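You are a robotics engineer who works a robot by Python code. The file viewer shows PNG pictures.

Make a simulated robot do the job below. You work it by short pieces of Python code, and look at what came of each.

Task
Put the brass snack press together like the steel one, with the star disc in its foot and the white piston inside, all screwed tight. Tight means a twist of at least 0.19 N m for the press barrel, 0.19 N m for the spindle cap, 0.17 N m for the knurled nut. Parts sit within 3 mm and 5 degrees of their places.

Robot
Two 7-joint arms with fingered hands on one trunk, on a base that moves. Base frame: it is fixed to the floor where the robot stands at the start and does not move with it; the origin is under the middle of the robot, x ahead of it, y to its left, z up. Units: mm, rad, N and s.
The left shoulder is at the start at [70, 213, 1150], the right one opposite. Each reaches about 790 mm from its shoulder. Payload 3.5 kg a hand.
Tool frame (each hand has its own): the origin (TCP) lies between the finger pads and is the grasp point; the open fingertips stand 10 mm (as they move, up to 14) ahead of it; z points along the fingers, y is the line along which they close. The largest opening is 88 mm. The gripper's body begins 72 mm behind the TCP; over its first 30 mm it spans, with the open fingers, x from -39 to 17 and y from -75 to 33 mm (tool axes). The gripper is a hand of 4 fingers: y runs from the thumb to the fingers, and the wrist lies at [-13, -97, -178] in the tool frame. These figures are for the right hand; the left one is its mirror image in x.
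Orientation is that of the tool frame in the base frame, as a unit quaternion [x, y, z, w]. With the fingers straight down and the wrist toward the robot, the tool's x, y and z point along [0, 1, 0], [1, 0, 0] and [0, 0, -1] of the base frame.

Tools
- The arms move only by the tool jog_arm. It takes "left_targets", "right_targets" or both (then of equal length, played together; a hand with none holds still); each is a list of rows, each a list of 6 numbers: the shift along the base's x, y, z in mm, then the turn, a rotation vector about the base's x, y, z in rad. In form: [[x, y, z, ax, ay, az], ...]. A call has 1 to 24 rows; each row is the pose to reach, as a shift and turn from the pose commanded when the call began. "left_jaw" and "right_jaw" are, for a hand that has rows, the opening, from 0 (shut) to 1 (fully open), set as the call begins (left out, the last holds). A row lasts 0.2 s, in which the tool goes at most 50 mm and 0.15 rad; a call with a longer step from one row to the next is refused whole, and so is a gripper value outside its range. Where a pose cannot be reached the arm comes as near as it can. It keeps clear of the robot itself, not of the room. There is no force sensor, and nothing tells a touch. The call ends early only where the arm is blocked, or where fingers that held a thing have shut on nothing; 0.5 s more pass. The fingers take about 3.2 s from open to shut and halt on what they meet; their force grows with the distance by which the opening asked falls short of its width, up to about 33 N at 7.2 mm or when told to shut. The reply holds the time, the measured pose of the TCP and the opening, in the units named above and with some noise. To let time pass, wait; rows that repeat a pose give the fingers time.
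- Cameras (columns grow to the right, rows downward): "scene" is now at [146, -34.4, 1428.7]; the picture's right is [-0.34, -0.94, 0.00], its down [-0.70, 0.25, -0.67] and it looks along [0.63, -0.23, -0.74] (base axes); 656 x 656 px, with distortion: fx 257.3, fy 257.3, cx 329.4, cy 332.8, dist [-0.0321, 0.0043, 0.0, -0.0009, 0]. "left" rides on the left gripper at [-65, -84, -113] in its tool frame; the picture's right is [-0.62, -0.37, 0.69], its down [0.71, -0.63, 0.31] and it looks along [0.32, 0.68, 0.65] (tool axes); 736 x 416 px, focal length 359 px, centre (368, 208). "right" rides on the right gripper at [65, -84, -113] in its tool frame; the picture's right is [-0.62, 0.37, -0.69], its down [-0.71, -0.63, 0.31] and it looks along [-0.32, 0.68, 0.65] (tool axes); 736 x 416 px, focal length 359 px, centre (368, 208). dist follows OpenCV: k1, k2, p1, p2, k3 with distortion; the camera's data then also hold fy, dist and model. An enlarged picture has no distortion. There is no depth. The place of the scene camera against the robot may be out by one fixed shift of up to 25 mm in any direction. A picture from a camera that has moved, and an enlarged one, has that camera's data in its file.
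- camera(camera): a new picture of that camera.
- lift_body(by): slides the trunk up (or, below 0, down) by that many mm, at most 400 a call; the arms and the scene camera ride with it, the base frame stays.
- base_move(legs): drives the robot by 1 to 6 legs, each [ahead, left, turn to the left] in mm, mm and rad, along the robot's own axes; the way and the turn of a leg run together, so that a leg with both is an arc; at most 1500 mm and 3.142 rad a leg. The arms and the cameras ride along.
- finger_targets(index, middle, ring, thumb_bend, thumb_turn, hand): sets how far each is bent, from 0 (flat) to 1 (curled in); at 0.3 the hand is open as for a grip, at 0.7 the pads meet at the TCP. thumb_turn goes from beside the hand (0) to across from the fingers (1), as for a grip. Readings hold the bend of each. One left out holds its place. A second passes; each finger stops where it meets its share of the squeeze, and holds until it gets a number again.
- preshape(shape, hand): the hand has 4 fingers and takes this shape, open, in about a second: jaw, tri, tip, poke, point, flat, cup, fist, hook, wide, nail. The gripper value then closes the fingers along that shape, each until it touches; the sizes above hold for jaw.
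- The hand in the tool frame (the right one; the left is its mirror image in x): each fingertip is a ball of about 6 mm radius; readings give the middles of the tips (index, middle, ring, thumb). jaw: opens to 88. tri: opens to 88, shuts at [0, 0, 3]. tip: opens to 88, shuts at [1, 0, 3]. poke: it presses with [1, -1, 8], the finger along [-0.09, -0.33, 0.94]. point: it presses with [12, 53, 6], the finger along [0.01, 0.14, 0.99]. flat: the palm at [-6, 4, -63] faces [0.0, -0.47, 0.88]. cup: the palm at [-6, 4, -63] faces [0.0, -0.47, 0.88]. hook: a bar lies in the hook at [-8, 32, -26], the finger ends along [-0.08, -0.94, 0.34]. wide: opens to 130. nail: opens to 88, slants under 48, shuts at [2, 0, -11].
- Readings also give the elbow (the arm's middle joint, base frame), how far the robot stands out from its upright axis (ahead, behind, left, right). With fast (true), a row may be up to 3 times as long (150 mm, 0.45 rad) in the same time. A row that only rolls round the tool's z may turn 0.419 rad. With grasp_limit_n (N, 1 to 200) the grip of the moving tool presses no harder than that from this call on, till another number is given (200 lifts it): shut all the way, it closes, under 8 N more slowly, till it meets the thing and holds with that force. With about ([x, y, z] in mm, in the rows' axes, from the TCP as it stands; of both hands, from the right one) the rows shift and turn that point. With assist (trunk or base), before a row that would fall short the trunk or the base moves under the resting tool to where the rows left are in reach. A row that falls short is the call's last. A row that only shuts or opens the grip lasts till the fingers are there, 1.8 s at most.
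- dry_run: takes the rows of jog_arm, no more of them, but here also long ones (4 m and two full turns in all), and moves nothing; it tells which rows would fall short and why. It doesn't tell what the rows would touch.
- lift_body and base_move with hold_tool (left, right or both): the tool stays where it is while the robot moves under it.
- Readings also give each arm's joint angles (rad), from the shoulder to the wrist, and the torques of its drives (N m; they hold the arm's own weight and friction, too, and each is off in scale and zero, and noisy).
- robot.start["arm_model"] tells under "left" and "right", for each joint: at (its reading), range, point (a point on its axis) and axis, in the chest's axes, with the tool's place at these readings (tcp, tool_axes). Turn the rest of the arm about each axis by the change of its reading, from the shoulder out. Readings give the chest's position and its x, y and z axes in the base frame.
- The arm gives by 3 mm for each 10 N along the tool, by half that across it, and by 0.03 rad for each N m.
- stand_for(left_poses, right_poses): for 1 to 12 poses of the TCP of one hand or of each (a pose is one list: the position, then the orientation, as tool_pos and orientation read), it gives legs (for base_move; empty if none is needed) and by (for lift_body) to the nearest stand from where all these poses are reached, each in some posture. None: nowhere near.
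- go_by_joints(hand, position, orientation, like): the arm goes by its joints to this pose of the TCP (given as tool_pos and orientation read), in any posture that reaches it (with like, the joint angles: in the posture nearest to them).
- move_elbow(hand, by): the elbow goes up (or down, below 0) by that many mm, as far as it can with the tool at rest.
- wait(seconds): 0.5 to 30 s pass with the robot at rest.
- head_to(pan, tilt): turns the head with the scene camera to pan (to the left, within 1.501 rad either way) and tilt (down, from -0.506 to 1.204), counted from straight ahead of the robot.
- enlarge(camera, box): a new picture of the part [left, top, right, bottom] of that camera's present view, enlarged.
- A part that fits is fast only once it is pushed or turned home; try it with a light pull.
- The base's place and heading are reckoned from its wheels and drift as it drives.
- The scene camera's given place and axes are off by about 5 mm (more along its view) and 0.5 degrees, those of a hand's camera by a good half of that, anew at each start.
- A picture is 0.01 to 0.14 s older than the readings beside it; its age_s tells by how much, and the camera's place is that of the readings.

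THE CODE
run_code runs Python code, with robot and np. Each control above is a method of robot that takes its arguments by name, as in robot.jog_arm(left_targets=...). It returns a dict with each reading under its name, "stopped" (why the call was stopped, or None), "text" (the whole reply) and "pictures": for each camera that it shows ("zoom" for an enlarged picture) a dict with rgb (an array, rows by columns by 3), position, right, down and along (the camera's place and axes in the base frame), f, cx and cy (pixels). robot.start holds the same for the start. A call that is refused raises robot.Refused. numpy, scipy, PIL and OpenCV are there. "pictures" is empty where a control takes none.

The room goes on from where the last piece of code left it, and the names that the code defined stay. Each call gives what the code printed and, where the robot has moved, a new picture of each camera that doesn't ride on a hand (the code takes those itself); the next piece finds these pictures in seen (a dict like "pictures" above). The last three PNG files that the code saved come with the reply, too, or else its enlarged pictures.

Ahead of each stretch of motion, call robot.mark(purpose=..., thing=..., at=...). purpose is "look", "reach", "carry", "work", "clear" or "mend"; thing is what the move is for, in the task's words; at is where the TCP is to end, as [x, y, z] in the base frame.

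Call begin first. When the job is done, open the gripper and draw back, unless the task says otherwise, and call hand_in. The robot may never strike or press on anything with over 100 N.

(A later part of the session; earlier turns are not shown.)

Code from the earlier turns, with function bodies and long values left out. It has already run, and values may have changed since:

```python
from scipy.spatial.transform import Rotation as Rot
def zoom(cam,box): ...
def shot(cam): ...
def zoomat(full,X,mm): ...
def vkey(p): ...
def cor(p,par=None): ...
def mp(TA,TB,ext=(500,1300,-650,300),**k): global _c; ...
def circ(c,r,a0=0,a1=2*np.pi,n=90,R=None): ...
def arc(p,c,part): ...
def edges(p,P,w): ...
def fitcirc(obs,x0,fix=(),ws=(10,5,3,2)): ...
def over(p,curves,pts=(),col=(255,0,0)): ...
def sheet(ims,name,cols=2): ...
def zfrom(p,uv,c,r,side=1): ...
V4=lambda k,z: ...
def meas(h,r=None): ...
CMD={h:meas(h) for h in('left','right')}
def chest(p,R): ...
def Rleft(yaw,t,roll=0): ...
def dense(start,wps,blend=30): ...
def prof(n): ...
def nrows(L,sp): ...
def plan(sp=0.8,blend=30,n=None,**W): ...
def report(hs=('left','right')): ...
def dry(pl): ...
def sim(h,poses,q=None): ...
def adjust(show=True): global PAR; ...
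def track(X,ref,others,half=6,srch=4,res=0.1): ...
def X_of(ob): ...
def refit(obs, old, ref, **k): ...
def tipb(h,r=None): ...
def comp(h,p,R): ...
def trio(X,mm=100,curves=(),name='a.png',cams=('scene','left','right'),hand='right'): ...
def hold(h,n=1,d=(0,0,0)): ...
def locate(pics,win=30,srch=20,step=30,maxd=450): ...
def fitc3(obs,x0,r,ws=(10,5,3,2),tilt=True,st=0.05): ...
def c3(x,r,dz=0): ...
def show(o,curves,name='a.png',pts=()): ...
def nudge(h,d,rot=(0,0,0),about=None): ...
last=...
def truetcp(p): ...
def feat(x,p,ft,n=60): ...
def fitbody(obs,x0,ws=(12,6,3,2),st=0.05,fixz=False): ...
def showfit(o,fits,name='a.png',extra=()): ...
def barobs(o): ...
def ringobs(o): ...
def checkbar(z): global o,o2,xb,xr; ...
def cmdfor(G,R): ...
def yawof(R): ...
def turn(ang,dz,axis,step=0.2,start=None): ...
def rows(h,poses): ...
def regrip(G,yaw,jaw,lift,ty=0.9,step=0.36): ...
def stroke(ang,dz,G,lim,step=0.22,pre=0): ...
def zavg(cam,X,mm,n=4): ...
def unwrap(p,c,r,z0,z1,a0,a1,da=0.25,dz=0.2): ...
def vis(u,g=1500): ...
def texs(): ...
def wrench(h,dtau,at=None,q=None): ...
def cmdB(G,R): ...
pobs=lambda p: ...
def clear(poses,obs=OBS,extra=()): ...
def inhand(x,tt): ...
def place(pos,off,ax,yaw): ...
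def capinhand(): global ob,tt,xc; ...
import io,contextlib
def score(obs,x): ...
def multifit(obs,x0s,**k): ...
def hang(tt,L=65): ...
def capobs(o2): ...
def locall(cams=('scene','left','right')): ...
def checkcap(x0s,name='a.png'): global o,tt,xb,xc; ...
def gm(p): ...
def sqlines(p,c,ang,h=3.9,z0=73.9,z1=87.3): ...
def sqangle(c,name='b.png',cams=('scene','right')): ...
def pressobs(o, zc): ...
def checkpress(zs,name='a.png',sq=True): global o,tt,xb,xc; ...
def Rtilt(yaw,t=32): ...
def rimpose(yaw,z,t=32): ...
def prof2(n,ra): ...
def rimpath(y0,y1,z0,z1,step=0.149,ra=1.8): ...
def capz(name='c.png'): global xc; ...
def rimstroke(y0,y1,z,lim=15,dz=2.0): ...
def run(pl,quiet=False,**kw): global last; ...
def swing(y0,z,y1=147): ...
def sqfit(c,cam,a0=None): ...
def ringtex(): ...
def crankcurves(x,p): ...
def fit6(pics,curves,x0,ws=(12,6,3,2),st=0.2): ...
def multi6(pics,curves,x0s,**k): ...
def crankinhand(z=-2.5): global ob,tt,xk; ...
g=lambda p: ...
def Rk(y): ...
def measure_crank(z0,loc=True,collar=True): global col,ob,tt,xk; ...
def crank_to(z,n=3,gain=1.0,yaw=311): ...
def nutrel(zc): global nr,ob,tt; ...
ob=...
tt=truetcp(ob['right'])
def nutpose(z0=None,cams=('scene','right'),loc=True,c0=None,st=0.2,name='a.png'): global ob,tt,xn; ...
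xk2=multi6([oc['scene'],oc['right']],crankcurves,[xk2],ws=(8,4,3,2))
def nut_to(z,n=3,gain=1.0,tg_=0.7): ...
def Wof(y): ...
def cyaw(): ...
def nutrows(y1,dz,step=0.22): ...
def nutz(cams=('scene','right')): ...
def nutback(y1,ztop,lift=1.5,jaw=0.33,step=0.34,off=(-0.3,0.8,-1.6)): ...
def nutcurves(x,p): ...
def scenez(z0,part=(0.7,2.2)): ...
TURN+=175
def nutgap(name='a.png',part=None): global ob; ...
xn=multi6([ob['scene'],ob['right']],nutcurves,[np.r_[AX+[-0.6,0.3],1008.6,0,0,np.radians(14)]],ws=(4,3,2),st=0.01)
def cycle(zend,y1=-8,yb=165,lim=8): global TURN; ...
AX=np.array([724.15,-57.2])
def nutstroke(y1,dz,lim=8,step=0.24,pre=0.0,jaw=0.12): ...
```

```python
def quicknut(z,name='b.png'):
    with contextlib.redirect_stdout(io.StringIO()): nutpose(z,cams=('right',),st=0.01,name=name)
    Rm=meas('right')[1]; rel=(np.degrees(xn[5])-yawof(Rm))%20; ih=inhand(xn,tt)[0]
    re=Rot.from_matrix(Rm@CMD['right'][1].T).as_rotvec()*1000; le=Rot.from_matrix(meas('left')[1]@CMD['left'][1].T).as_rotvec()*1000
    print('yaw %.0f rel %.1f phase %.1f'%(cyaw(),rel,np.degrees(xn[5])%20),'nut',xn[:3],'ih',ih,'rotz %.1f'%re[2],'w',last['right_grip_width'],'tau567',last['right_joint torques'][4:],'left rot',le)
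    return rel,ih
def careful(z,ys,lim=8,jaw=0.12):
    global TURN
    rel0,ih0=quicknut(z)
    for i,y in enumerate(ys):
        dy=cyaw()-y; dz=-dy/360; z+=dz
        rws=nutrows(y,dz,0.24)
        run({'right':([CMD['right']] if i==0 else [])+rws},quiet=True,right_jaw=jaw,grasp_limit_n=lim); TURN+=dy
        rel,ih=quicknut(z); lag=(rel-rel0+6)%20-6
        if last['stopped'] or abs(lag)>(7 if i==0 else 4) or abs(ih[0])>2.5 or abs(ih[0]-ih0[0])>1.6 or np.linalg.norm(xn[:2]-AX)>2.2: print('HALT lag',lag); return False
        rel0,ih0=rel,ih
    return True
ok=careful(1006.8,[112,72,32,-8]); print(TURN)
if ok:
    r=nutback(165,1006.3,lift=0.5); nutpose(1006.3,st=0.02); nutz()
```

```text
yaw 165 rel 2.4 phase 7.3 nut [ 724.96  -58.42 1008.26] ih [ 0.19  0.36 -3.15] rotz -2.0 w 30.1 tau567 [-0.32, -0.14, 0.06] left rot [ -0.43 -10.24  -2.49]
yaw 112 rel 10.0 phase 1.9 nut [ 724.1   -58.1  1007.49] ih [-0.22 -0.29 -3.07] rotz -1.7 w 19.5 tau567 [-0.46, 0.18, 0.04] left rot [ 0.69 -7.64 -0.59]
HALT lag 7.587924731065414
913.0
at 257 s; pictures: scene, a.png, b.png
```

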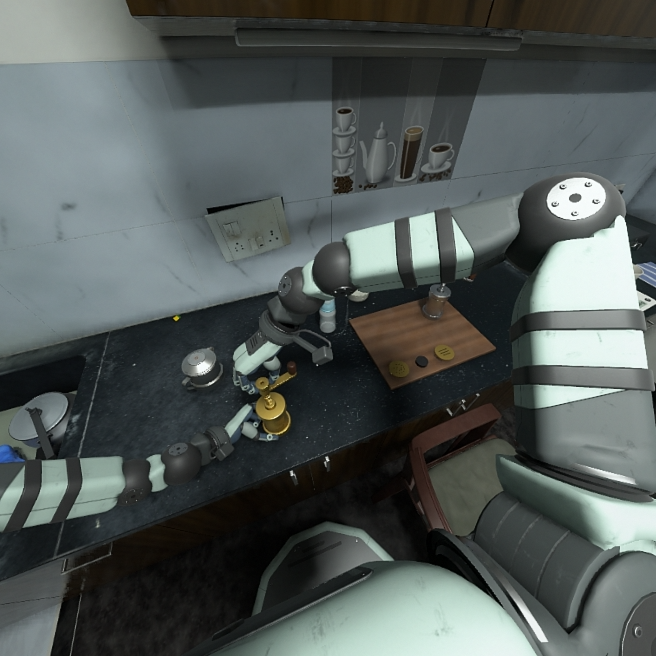

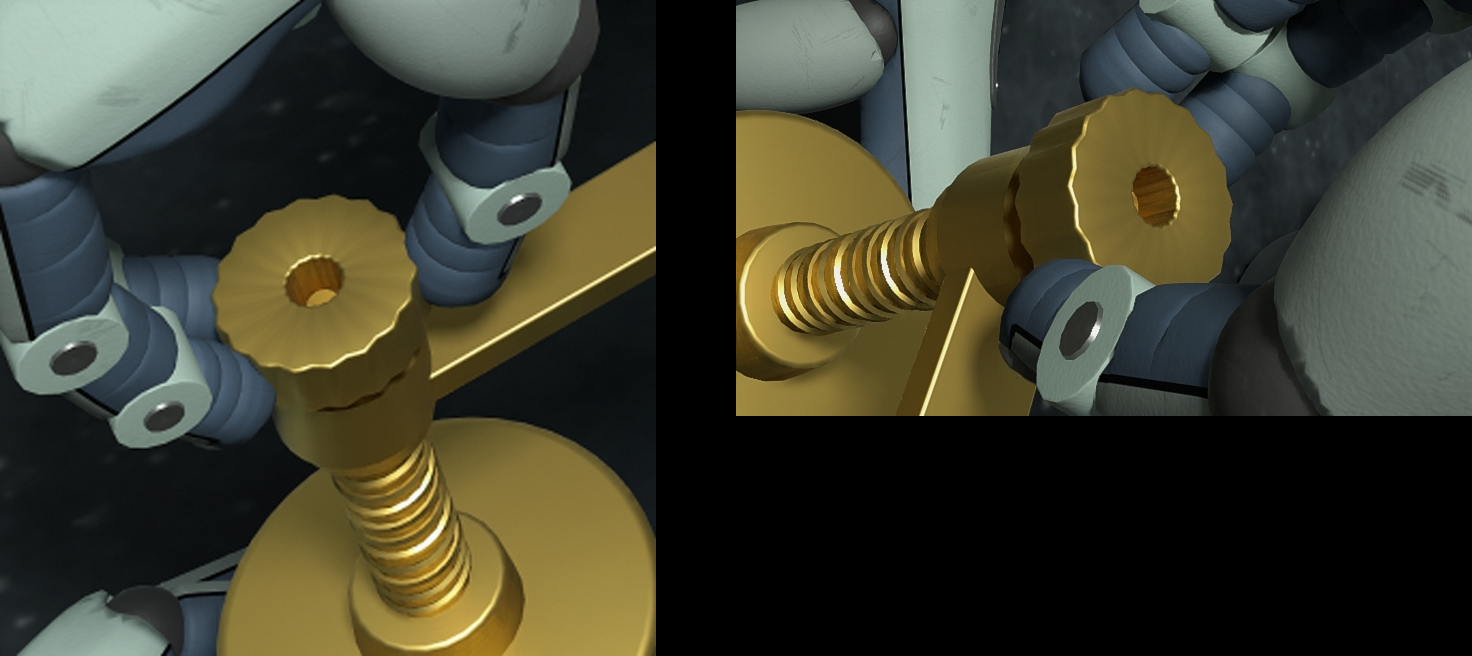

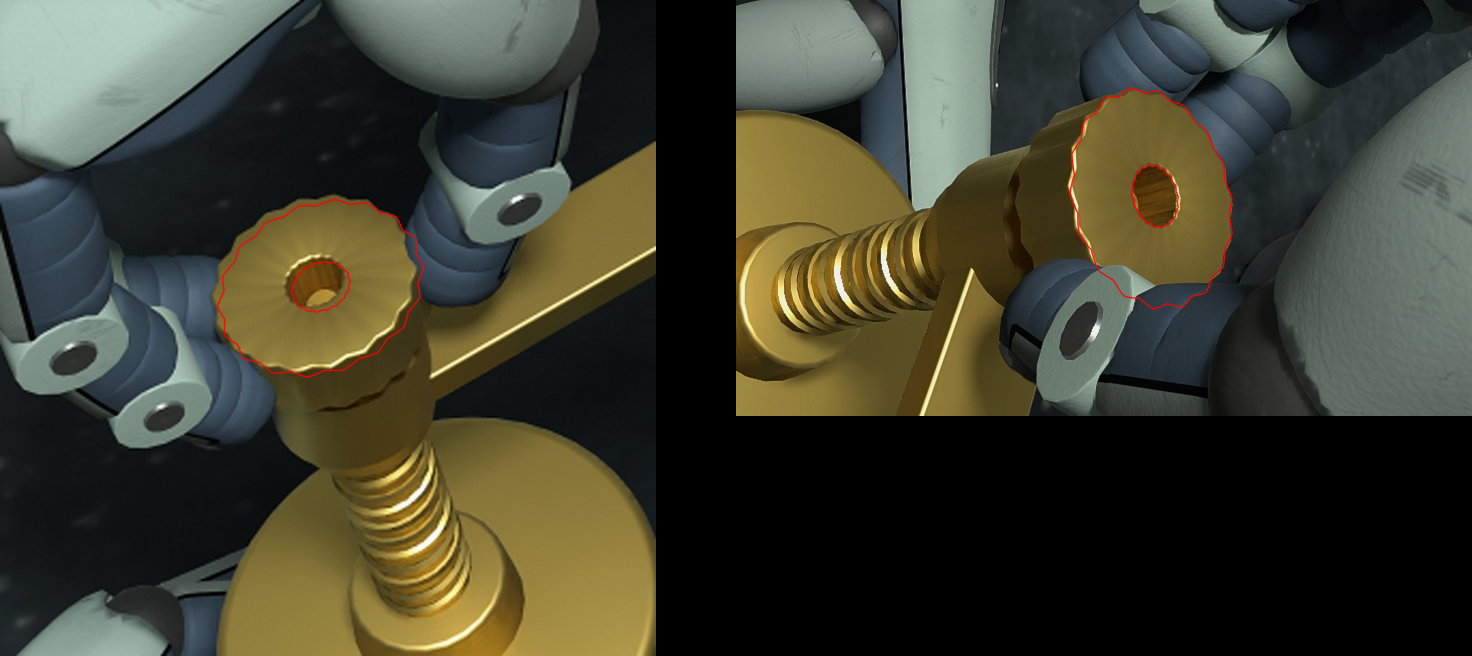

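```python
def careful(z,ys,lim=8,jaw=0.12,close=True):
    global TURN
    rel0,ih0=quicknut(z)
    for i,y in enumerate(ys):
        dy=cyaw()-y; dz=-dy/360; z+=dz; first=close and i==0
        rws=nutrows(y,dz,0.24)
        run({'right':([CMD['right']] if first else [])+rws},quiet=True,right_jaw=jaw,grasp_limit_n=lim); TURN+=dy
        rel,ih=quicknut(z); lag=(rel-rel0+6)%20-6; TURN-=lag
        if last['stopped'] or abs(lag)>(9 if first else 5) or abs(ih[0])>2.5 or abs(ih[0]-ih0[0])>1.6 or np.linalg.norm(xn[:2]-AX)>2.2: print('HALT lag',lag); return False
        rel0,ih0=rel,ih
    return True
ok=careful(1006.7,[82,40,-8],close=False); print(TURN)
if ok:
    r=nutback(165,1006.4,lift=0.5); nutpose(1006.3,st=0.02); nutz()
```

```text
yaw 112 rel 9.7 phase 1.6 nut [ 724.13  -58.01 1007.41] ih [-0.27 -0.2  -2.97] rotz -1.7 w 19.5 tau567 [-0.46, 0.18, 0.04] left rot [ 0.69 -7.64 -0.59]
yaw 82 rel 4.8 phase 6.9 nut [ 724.3   -58.16 1007.02] ih [-0.53  0.33 -2.13] rotz 1.6 w 19.4 tau567 [-0.48, 0.08, 0.06] left rot [ 0.69 -7.64 -0.59]
yaw 40 rel 4.3 phase 4.2 nut [ 724.69  -57.63 1006.37] ih [-0.84  0.65 -1.47] rotz -1.0 w 18.3 tau567 [0.24, 0.25, 0.06] left rot [ 0.69 -7.64 -0.59]
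yaw -8 rel 5.5 phase 17.6 nut [ 724.11  -57.5  1006.39] ih [-0.55  0.68 -2.03] rotz 2.4 w 18.6 tau567 [0.47, -0.12, 0.04] left rot [-1.99 -3.91  0.53]
1037.230715394483
right t 265.5 pos [ 723.6  -59.2 1004.8] err [-0.77  0.42  0.3 ] rot err mrad [3.17 2.44 0.81] w 28.5 bend [0.56, 0.57, 0.95, 0.56, 1.0]
   tips [[6.8, 20.6, 4.2], [-8.5, 19.8, 3.4], [-20.9, -6.3, -46.9], [-0.2, -20.6, 3.1]]
   q [2.238, 0.147, 0.756, 1.522, 0.204, -1.227, -2.189] tau [12.72, 1.4, 3.32, -3.47, -0.39, -0.23, 0.05]
scene 141 corr [ 0.29  0.79 -0.58  0.05  0.4   0.37] world [-0.98 -0.27 -0.1 ] med 0.018079306295170006
right 94 corr [ 2.    4.56 -0.89 -1.91  1.05  1.1 ] world [3.74 3.37 0.59] med 0.030321443464684662
  fit [ 724.2   -57.46 1006.53] tilt,yaw deg [ 0.53 -0.53 -1.73] score 3.76
  knurl phase 18.3 rel hand 13.2 hand yaw 165.0 inhand (array([ 0.19,  1.42, -1.15]), array([ 0.01,  0.01, -1.  ])) tt [ 725.62  -57.64 1005.37] tt-cmd [1.25 1.98 0.87]
  z if on axis [('scene', np.float64(1006.42), 'side', 0.26), ('right', np.float64(1006.28), 'side', 0.12)]
at 265 s; pictures: scene, b.png, a.png
```

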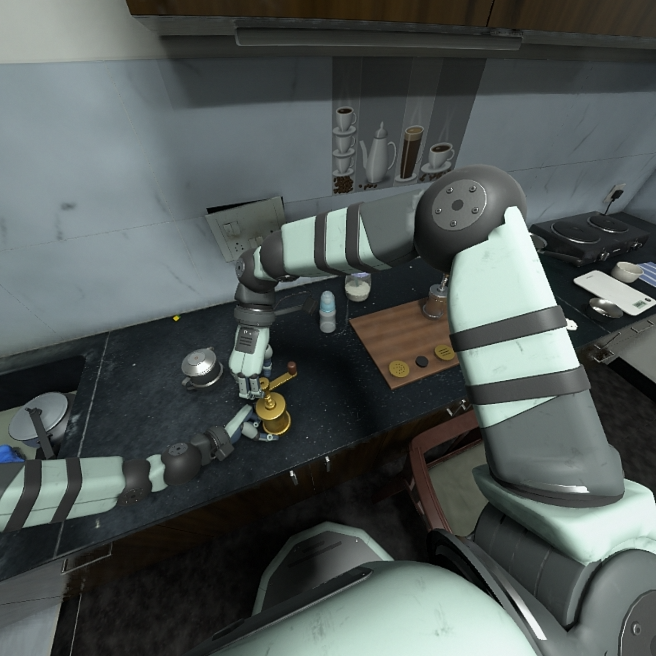

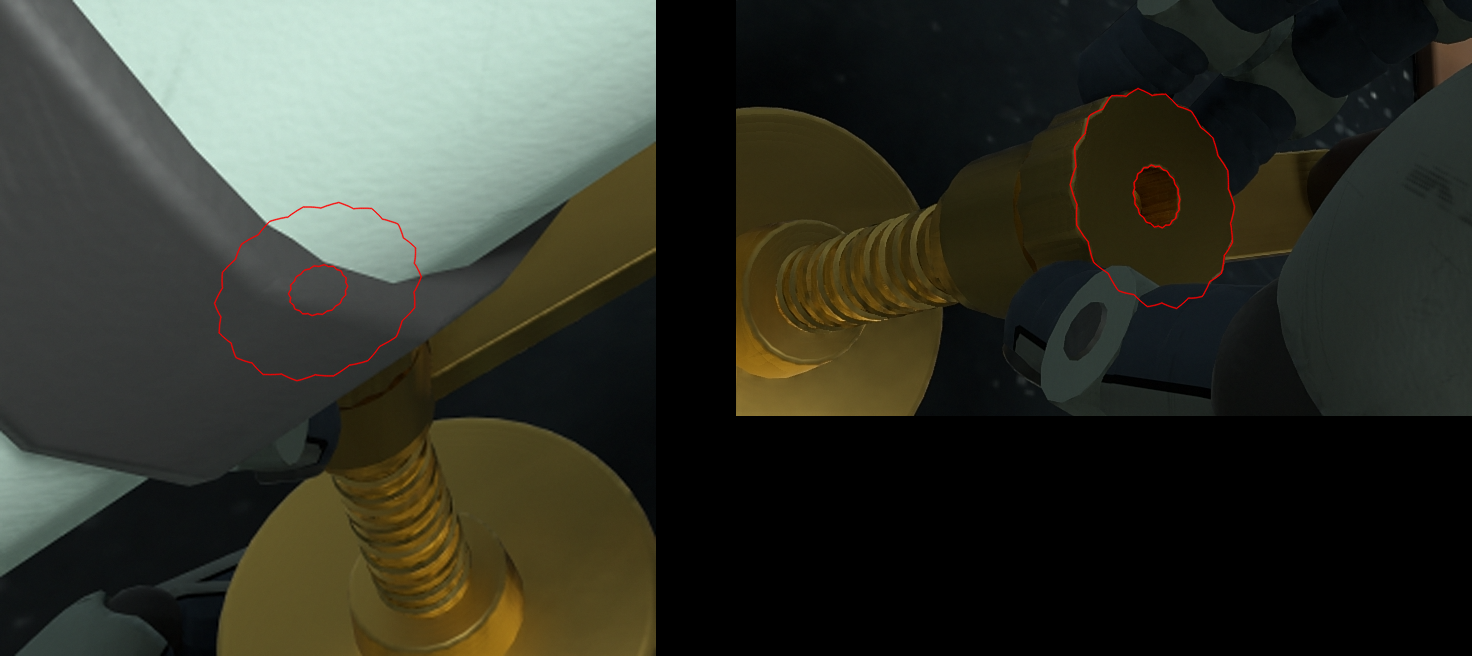

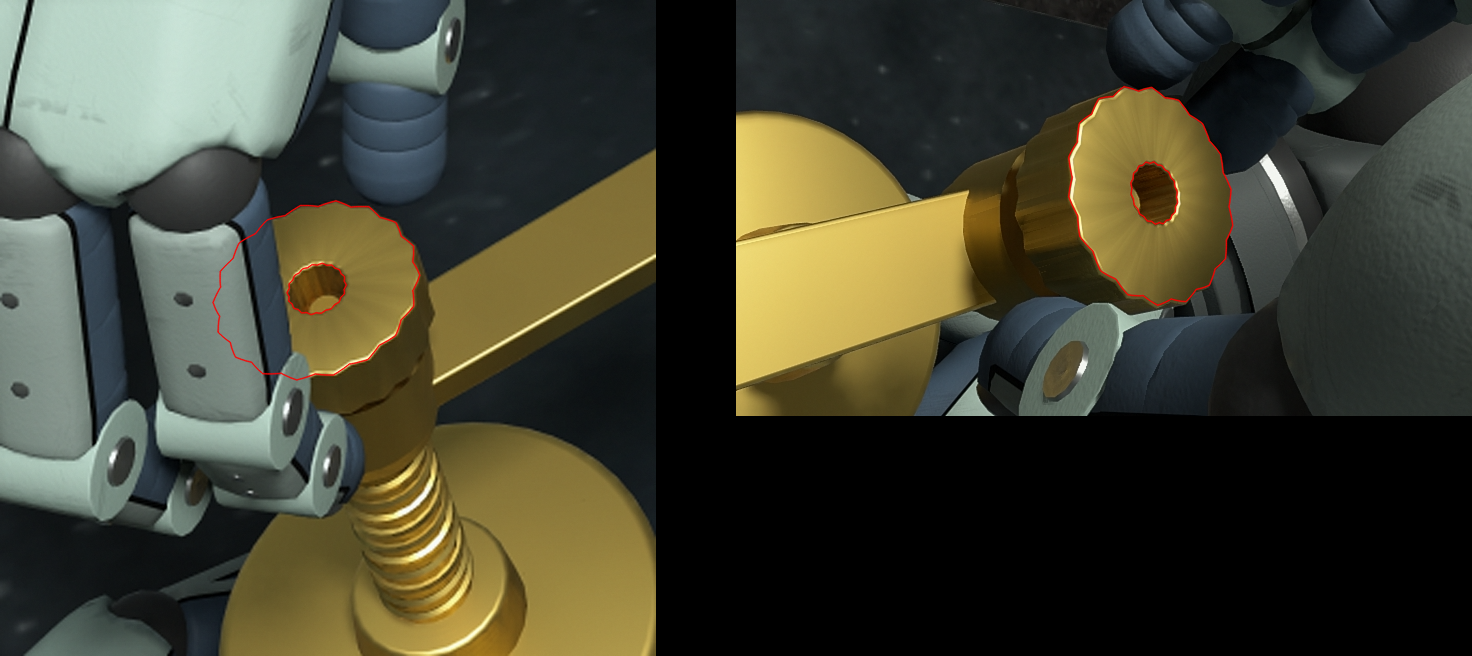

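```python
TURN=1030
ok=careful(1006.4,[95,45,-5]); print(TURN)
if ok:
    r=nutback(165,1005.9,lift=0.5); nutpose(1005.9,st=0.02); nutz()
```

```text
yaw 165 rel 13.8 phase 18.8 nut [ 725.07  -58.3  1007.49] ih [ 0.68  0.49 -2.21] rotz 0.8 w 28.5 tau567 [-0.39, -0.23, 0.05] left rot [-1.99 -3.91  0.53]
yaw 95 rel 19.8 phase 15.1 nut [ 724.52  -57.87 1006.32] ih [-0.74  0.09 -1.62] rotz 4.8 w 17.8 tau567 [-0.49, 0.03, -0.02] left rot [-1.99 -3.91  0.53]
yaw 45 rel 17.7 phase 3.0 nut [ 723.55  -58.38 1006.67] ih [-0.35  0.04 -1.95] rotz 4.0 w 17.2 tau567 [0.23, 0.18, 0.06] left rot [-1.82 -7.72 -0.67]
yaw -5 rel 17.7 phase 12.6 nut [ 724.42  -58.51 1004.93] ih [-1.24  1.39 -0.21] rotz -1.8 w 17.3 tau567 [0.79, -0.02, 0.05] left rot [-1.82 -7.72 -0.67]
1196.0725832330004
right t 275.9 pos [ 723.7  -60.2 1003.6] err [-0.67 -0.58 -0.4 ] rot err mrad [9.15 4.5  0.81] w 27.1 bend [0.57, 0.56, 0.95, 0.57, 1.0]
   tips [[7.0, 19.8, 3.9], [-8.6, 21.3, 3.0], [-21.6, -6.2, -45.7], [-0.5, -21.3, 3.3]]
   q [2.231, 0.152, 0.768, 1.522, 0.227, -1.223, -2.206] tau [13.47, 1.66, 2.94, -3.8, -0.39, -0.28, 0.0]
scene 137 corr [ 0.36  0.85 -0.6   0.09  0.47  0.43] world [-1.04 -0.34 -0.12] med 0.01904329468455398
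right 88 corr [ 0.84  4.27 -0.74 -3.02  0.4   1.24] world [ 3.65  2.49 -0.22] med 0.029425869088065087
  fit [ 723.8   -57.35 1006.34] tilt,yaw deg [ 0.49 -0.64 11.65] score 3.77
  knurl phase 11.7 rel hand 6.6 hand yaw 165.0 inhand (array([ 0.88,  1.06, -1.99]), array([ 0.  ,  0.02, -1.  ])) tt [ 725.04  -56.76 1004.35] tt-cmd [0.67 2.86 0.35]
  z if on axis [('scene', np.float64(1005.77), 'side', 0.02), ('right', np.float64(1006.44), 'side', 0.37)]
at 276 s; pictures: scene, b.png, a.png
```

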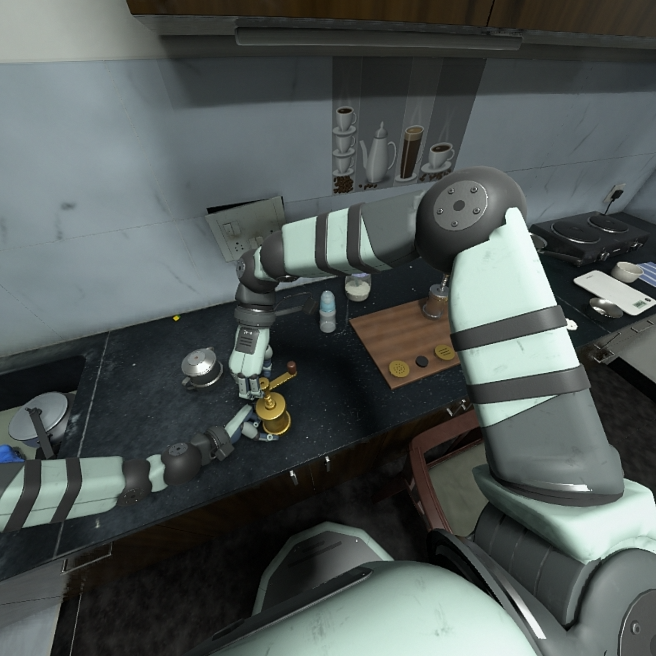

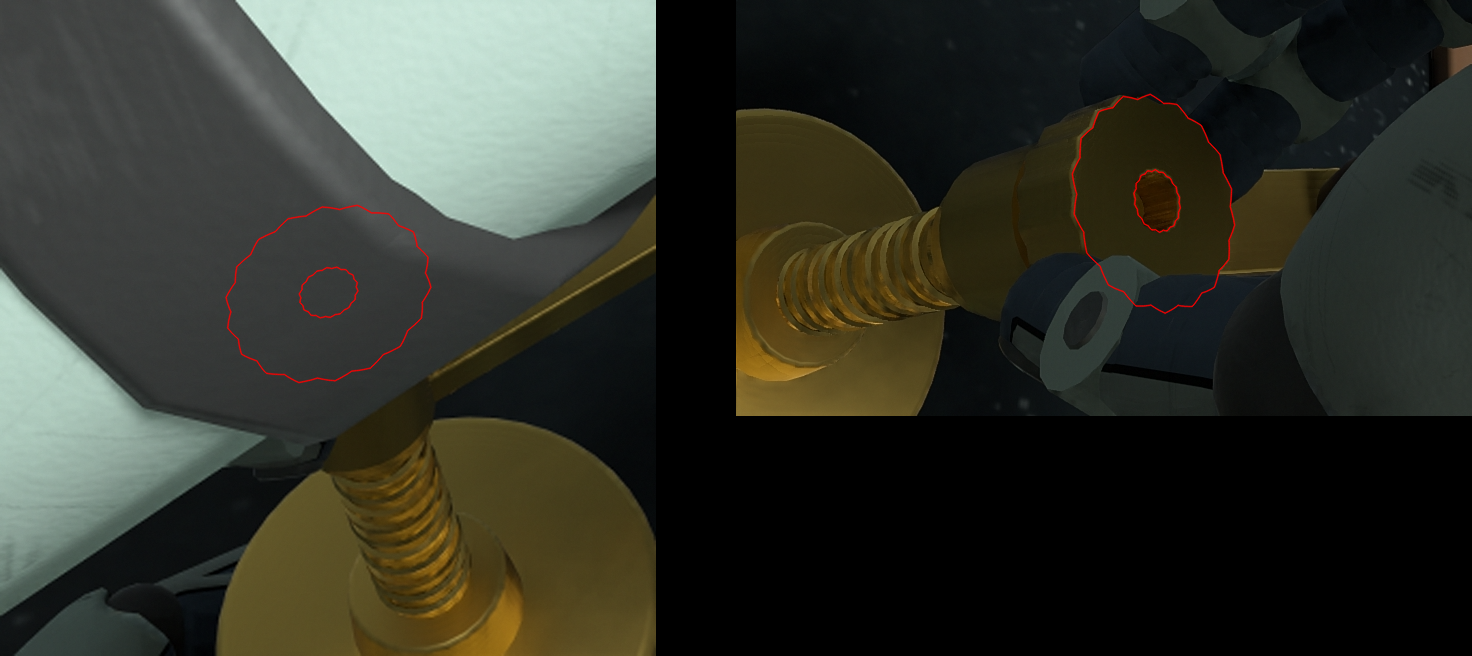

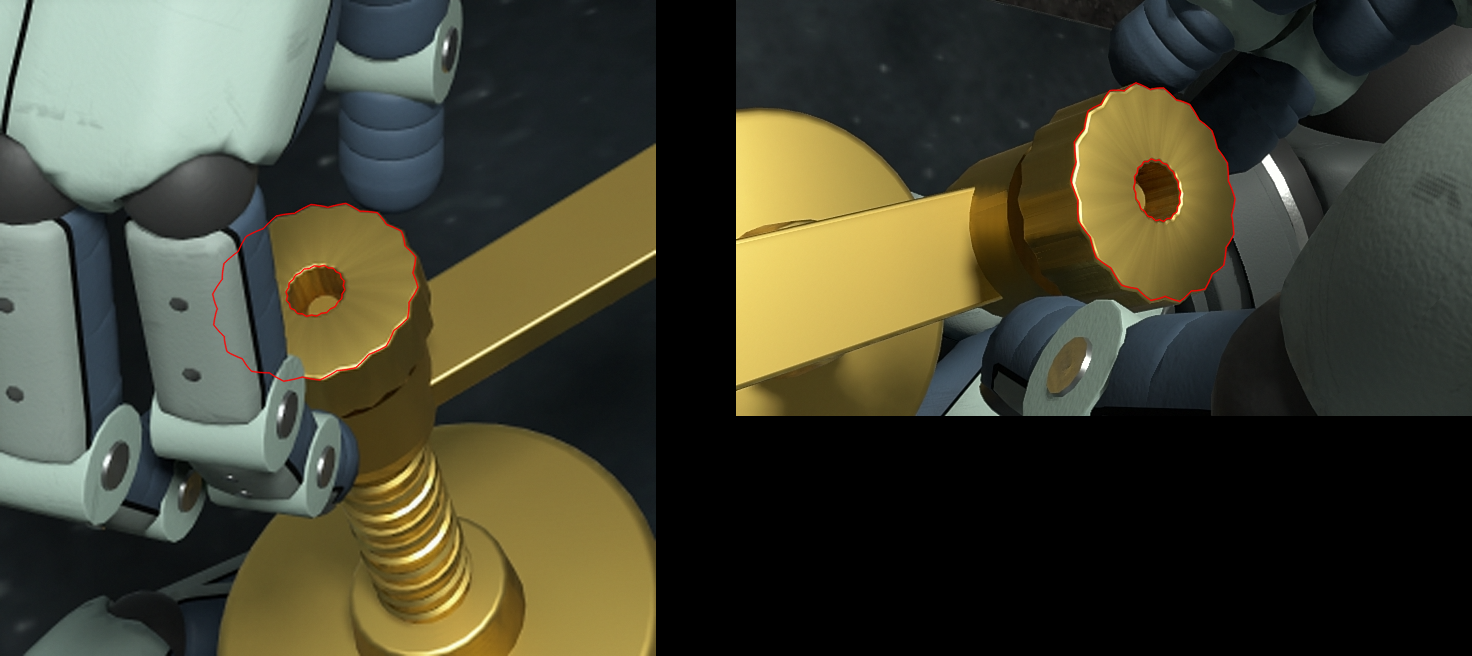

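```python
def crankcheck(name='c.png'):
    global xk2
    oc=trio(np.r_[AX+[12,-15],985],92,hand=None,cams=('scene','right'),name=name)
    xk2=multi6([oc['scene'],oc['right']],lambda x,p:[c for i,c in enumerate(crankcurves(x,p)) if i in(0,5,6)],[xk2],ws=(6,4,3,2))
    sheet([over(oc[k],crankcurves(xk2,cor(oc[k]))) for k in('scene','right')],name)
ok=careful(1006.0,[95,45,-5]); print(TURN)
if ok:
    r=nutback(165,1005.5,lift=0.5); nutpose(1005.5,st=0.02); nutz(); crankcheck()
```

```text
yaw 165 rel 7.9 phase 13.0 nut [ 724.8   -58.25 1007.19] ih [ 1.33  0.19 -3.  ] rotz 0.8 w 27.1 tau567 [-0.39, -0.28, 0.0] left rot [-1.99 -3.91  0.53]
yaw 95 rel 13.3 phase 8.3 nut [ 724.18  -58.78 1006.46] ih [ 0.36 -0.56 -2.62] rotz 0.8 w 18.5 tau567 [-0.47, 0.11, 0.07] left rot [-1.99 -3.91  0.53]
yaw 45 rel 11.8 phase 17.0 nut [ 724.01  -57.7  1005.85] ih [-0.06  0.12 -1.95] rotz 3.2 w 16.4 tau567 [0.01, 0.15, -0.01] left rot [-1.99 -3.91  0.53]
yaw -5 rel 9.4 phase 4.5 nut [ 723.73  -57.31 1005.38] ih [ 0.18  0.39 -1.94] rotz 1.0 w 17.5 tau567 [0.26, 0.1, -0.02] left rot [-1.99 -3.91  0.53]
1364.6266687946618
right t 286.5 pos [ 723.6  -61.2 1004.5] err [-0.77 -1.58  0.9 ] rot err mrad [5.98 2.07 0.81] w 29.2 bend [0.56, 0.56, 0.95, 0.56, 1.0]
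   tips [[7.4, 20.9, 4.0], [-7.3, 21.4, 3.9], [-20.9, -5.4, -46.9], [0.8, -21.3, 1.8]]
   q [2.238, 0.145, 0.749, 1.524, 0.192, -1.222, -2.182] tau [13.46, 1.71, 3.56, -3.3, -0.36, -0.29, 0.07]
scene 138 corr [ 0.32  0.74 -0.59 -0.1   0.41  0.38] world [-0.95 -0.31 -0.05] med 0.013338658965129915
right 84 corr [ 1.83  5.41 -1.99 -3.1   1.42 -0.07] world [5.08 3.15 0.94] med 0.025288897789026144
  fit [ 723.68  -57.27 1005.68] tilt,yaw deg [ 0.23 -0.42  3.92] score 3.77
  knurl phase 3.9 rel hand 18.9 hand yaw 165.0 inhand (array([ 0.03,  1.52, -1.62]), array([ 0.  ,  0.01, -1.  ])) tt [ 725.15  -57.62 1004.06] tt-cmd [0.78 2.   0.46]
  z if on axis [('scene', np.float64(1005.0), 'side', 0.15), ('right', np.float64(1005.93), 'side', 0.42)]
  fit [724.02 -57.72 992.87] tilt,yaw deg [  2.63   1.19 307.86] score 3.53
at 286 s; pictures: scene, b.png, a.png, c.png
```

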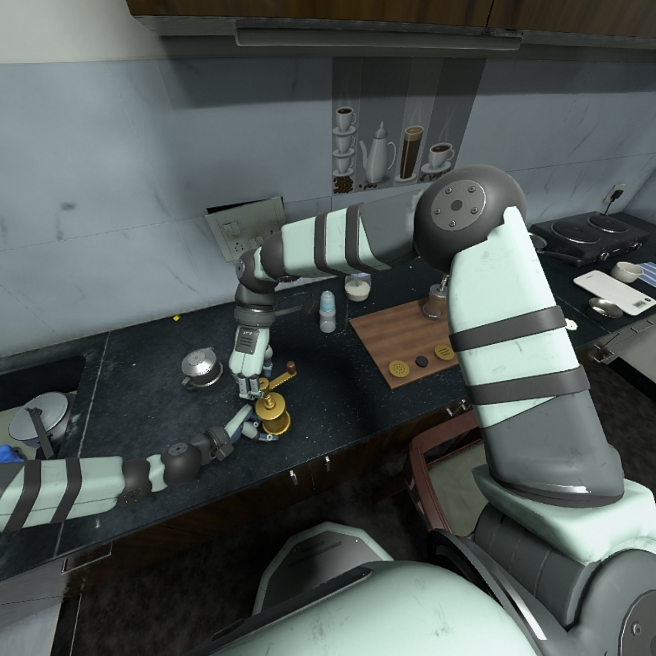

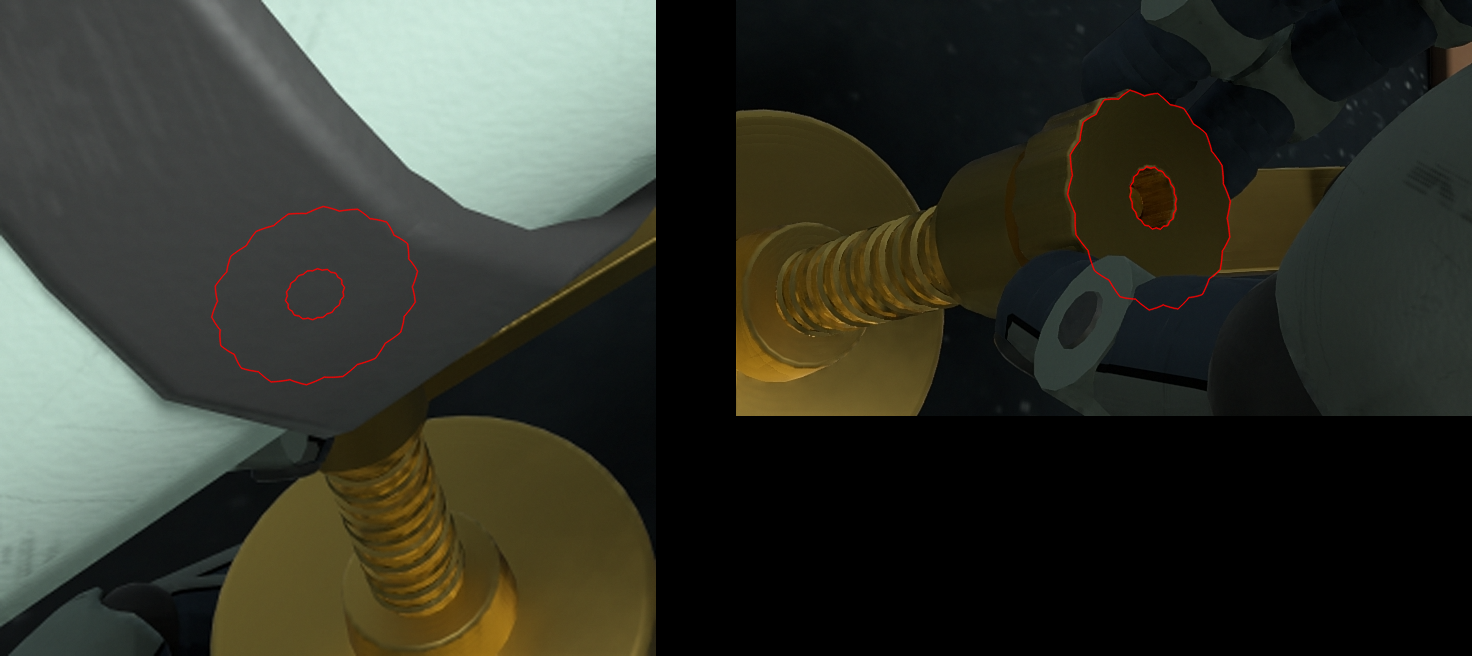

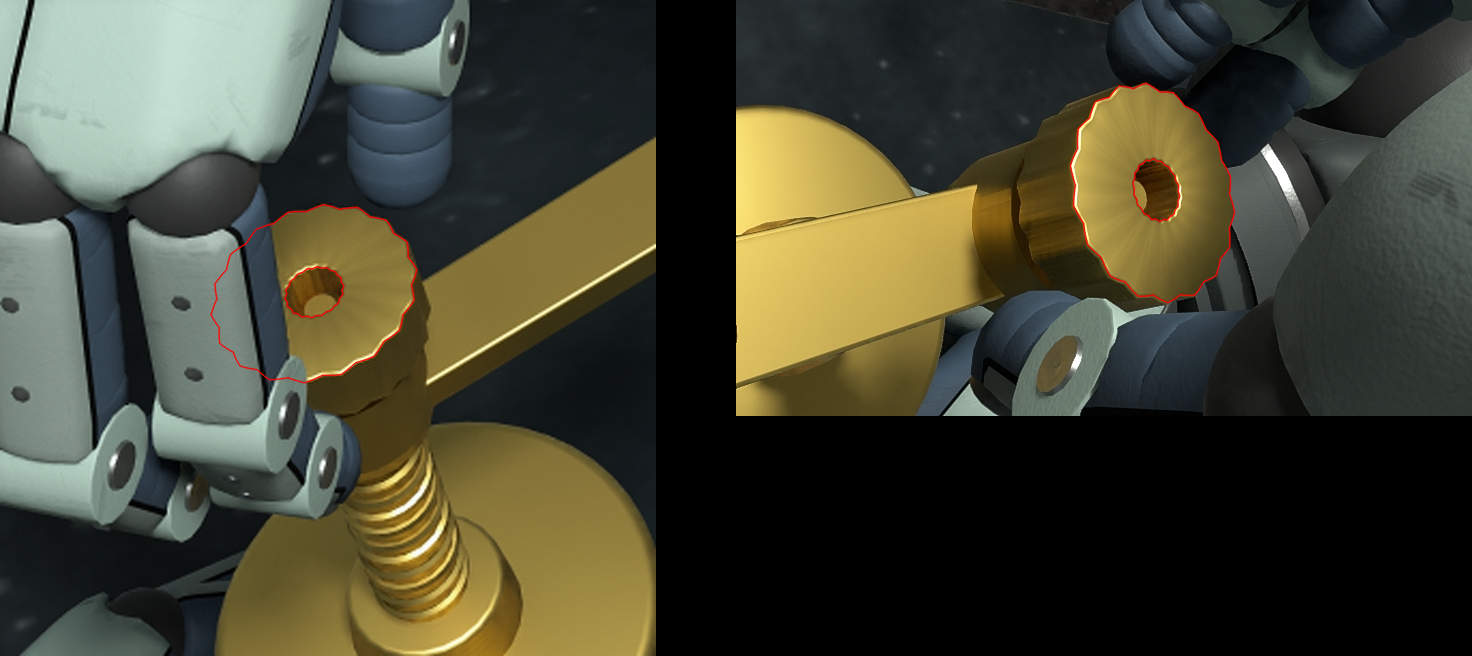

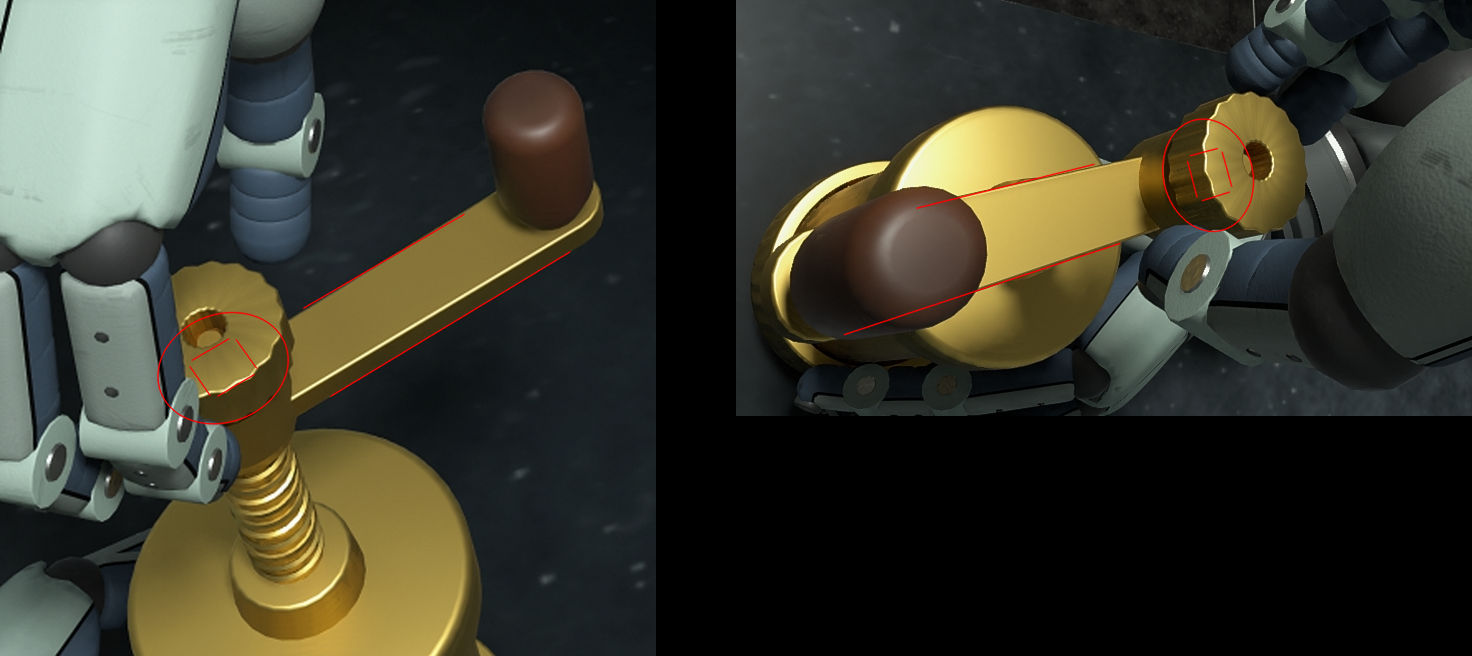

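```python
AX=np.array([723.9,-57.3])
ok=careful(1005.6,[105,75,45,15,-10],lim=11,jaw=0.1); print(TURN)
if ok:
    r=nutback(165,1005.1,lift=0.5); nutpose(1005.1,st=0.02); nutz(); crankcheck()
```

```text
yaw 165 rel 19.0 phase 4.0 nut [ 724.58  -57.95 1006.68] ih [ 0.55  0.71 -2.58] rotz 0.8 w 29.2 tau567 [-0.36, -0.29, 0.07] left rot [-3.03 -9.02 -0.06]
yaw 105 rel 19.2 phase 4.3 nut [ 723.52  -58.21 1006.33] ih [ 0.18  0.26 -2.21] rotz 3.0 w 19.7 tau567 [-0.41, -0.23, 0.03] left rot [-2.43 -8.42 -1.88]
yaw 75 rel 4.0 phase 19.1 nut [ 723.12  -57.87 1006.23] ih [ 0.6   0.48 -2.08] rotz 1.2 w 19.7 tau567 [-0.36, 0.09, 0.03] left rot [-0.09 -3.22 -1.37]
yaw 45 rel 11.3 phase 16.8 nut [ 724.35  -57.39 1005.09] ih [-0.28  1.75 -1.24] rotz 7.7 w 19.7 tau567 [0.25, 0.19, 0.02] left rot [-1.9  -5.21 -1.98]
HALT lag 7.2898222107449016
1472.2980210248104
at 292 s; pictures: scene, a.png, b.png
```

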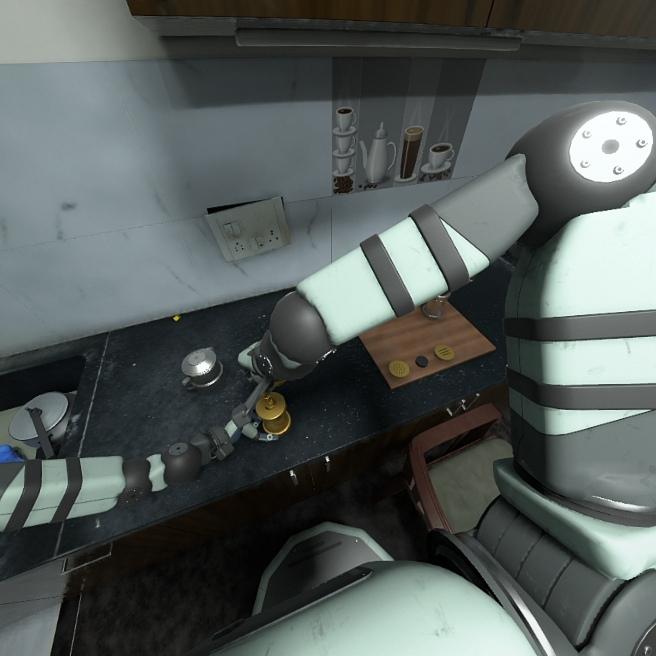

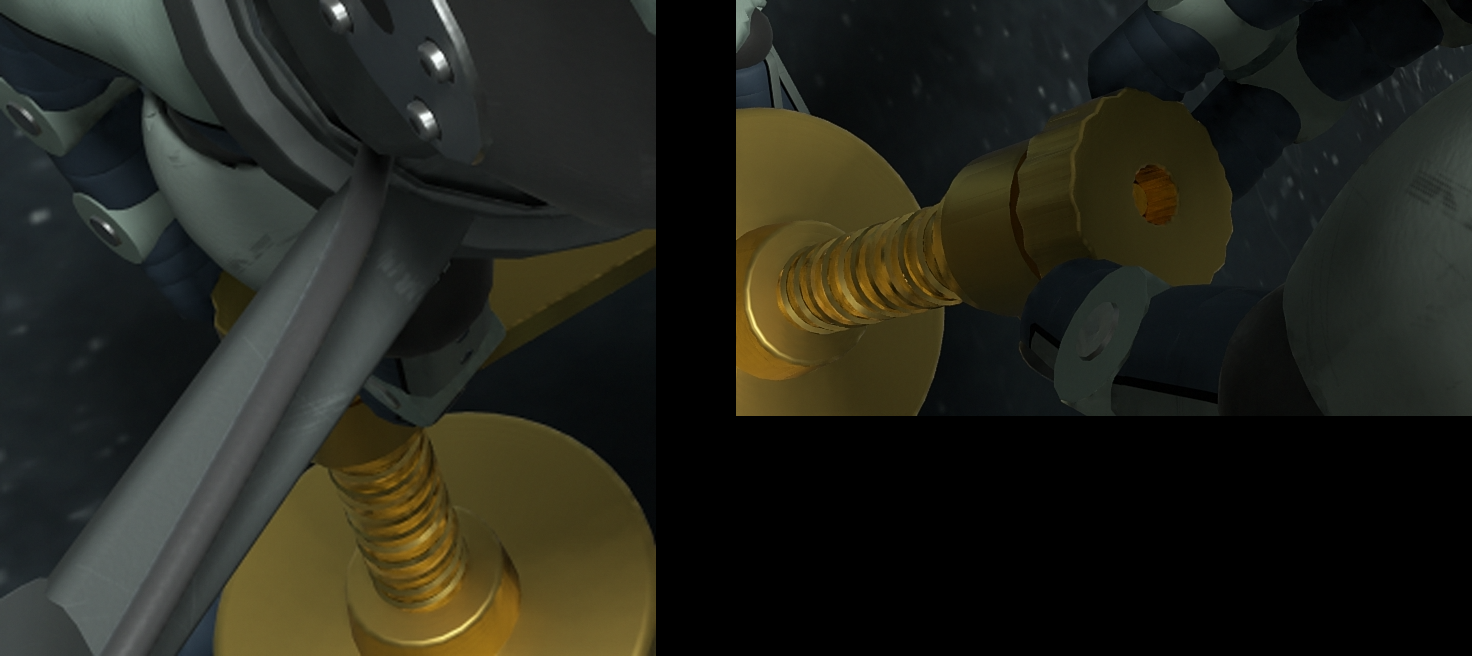

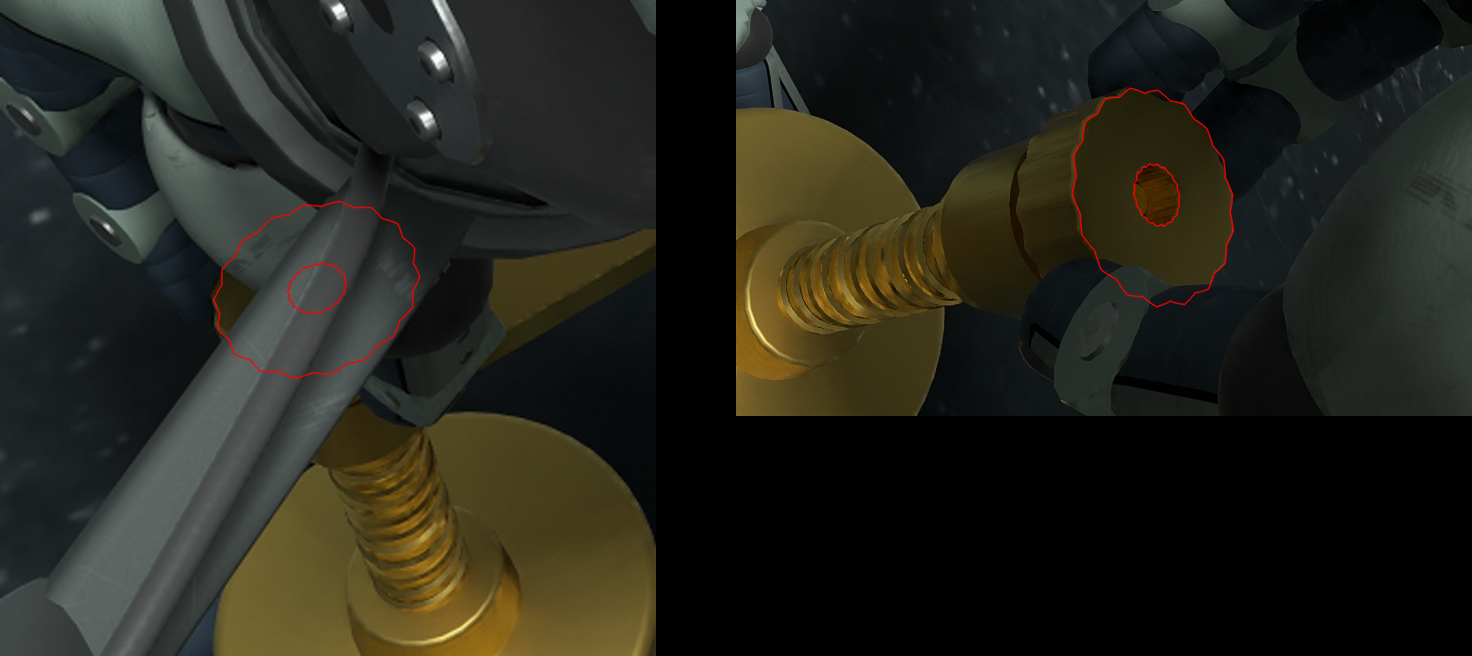

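```python
report()
for i in range(2): quicknut(1005.3)
sheet([shot('right'),shot('left')],'c.png',cols=1)
```

```text
left t 291.7 pos [719.1 -56.  832.5] err [0.43 1.42 0.45] rot err mrad [-1.9  -5.21 -1.98] w 56.8 bend [0.39, 0.42, 1.0, 0.51, 0.99]
   tips [[-6.9, 37.6, 5.0], [7.2, 38.3, 3.9], [20.9, -2.7, -55.1], [0.4, -33.4, 3.1]]
   q [1.562, 0.614, 0.627, 1.969, -0.51, 0.255, -0.67] tau [12.75, 1.37, 3.82, 2.02, -1.73, 0.01, 0.09]
right t 291.7 pos [ 719.8  -59.9 1004. ] err [-2.08  0.03  0.73] rot err mrad [-4.15 -4.78  7.67] w 19.7 bend [0.62, 0.62, 1.0, 0.61, 1.0]
   tips [[7.2, 15.3, 2.4], [-8.3, 14.7, 2.8], [-21.3, -3.5, -54.7], [-2.0, -14.2, 2.1]]
   q [2.423, 0.281, 1.033, 2.236, 0.796, 0.155, -0.117] tau [8.73, 0.96, 2.49, -3.08, 0.25, 0.19, 0.02]
yaw 45 rel 11.3 phase 16.8 nut [ 724.62  -57.37 1004.77] ih [-0.43  1.98 -0.95] rotz 7.7 w 19.7 tau567 [0.25, 0.19, 0.02] left rot [-1.9  -5.21 -1.98]
yaw 45 rel 11.4 phase 16.8 nut [ 724.51  -57.4  1004.88] ih [-0.36  1.87 -1.07] rotz 7.7 w 19.7 tau567 [0.25, 0.19, 0.02] left rot [-1.9  -5.21 -1.98]
at 292 s; pictures: a.png, b.png, c.png
```

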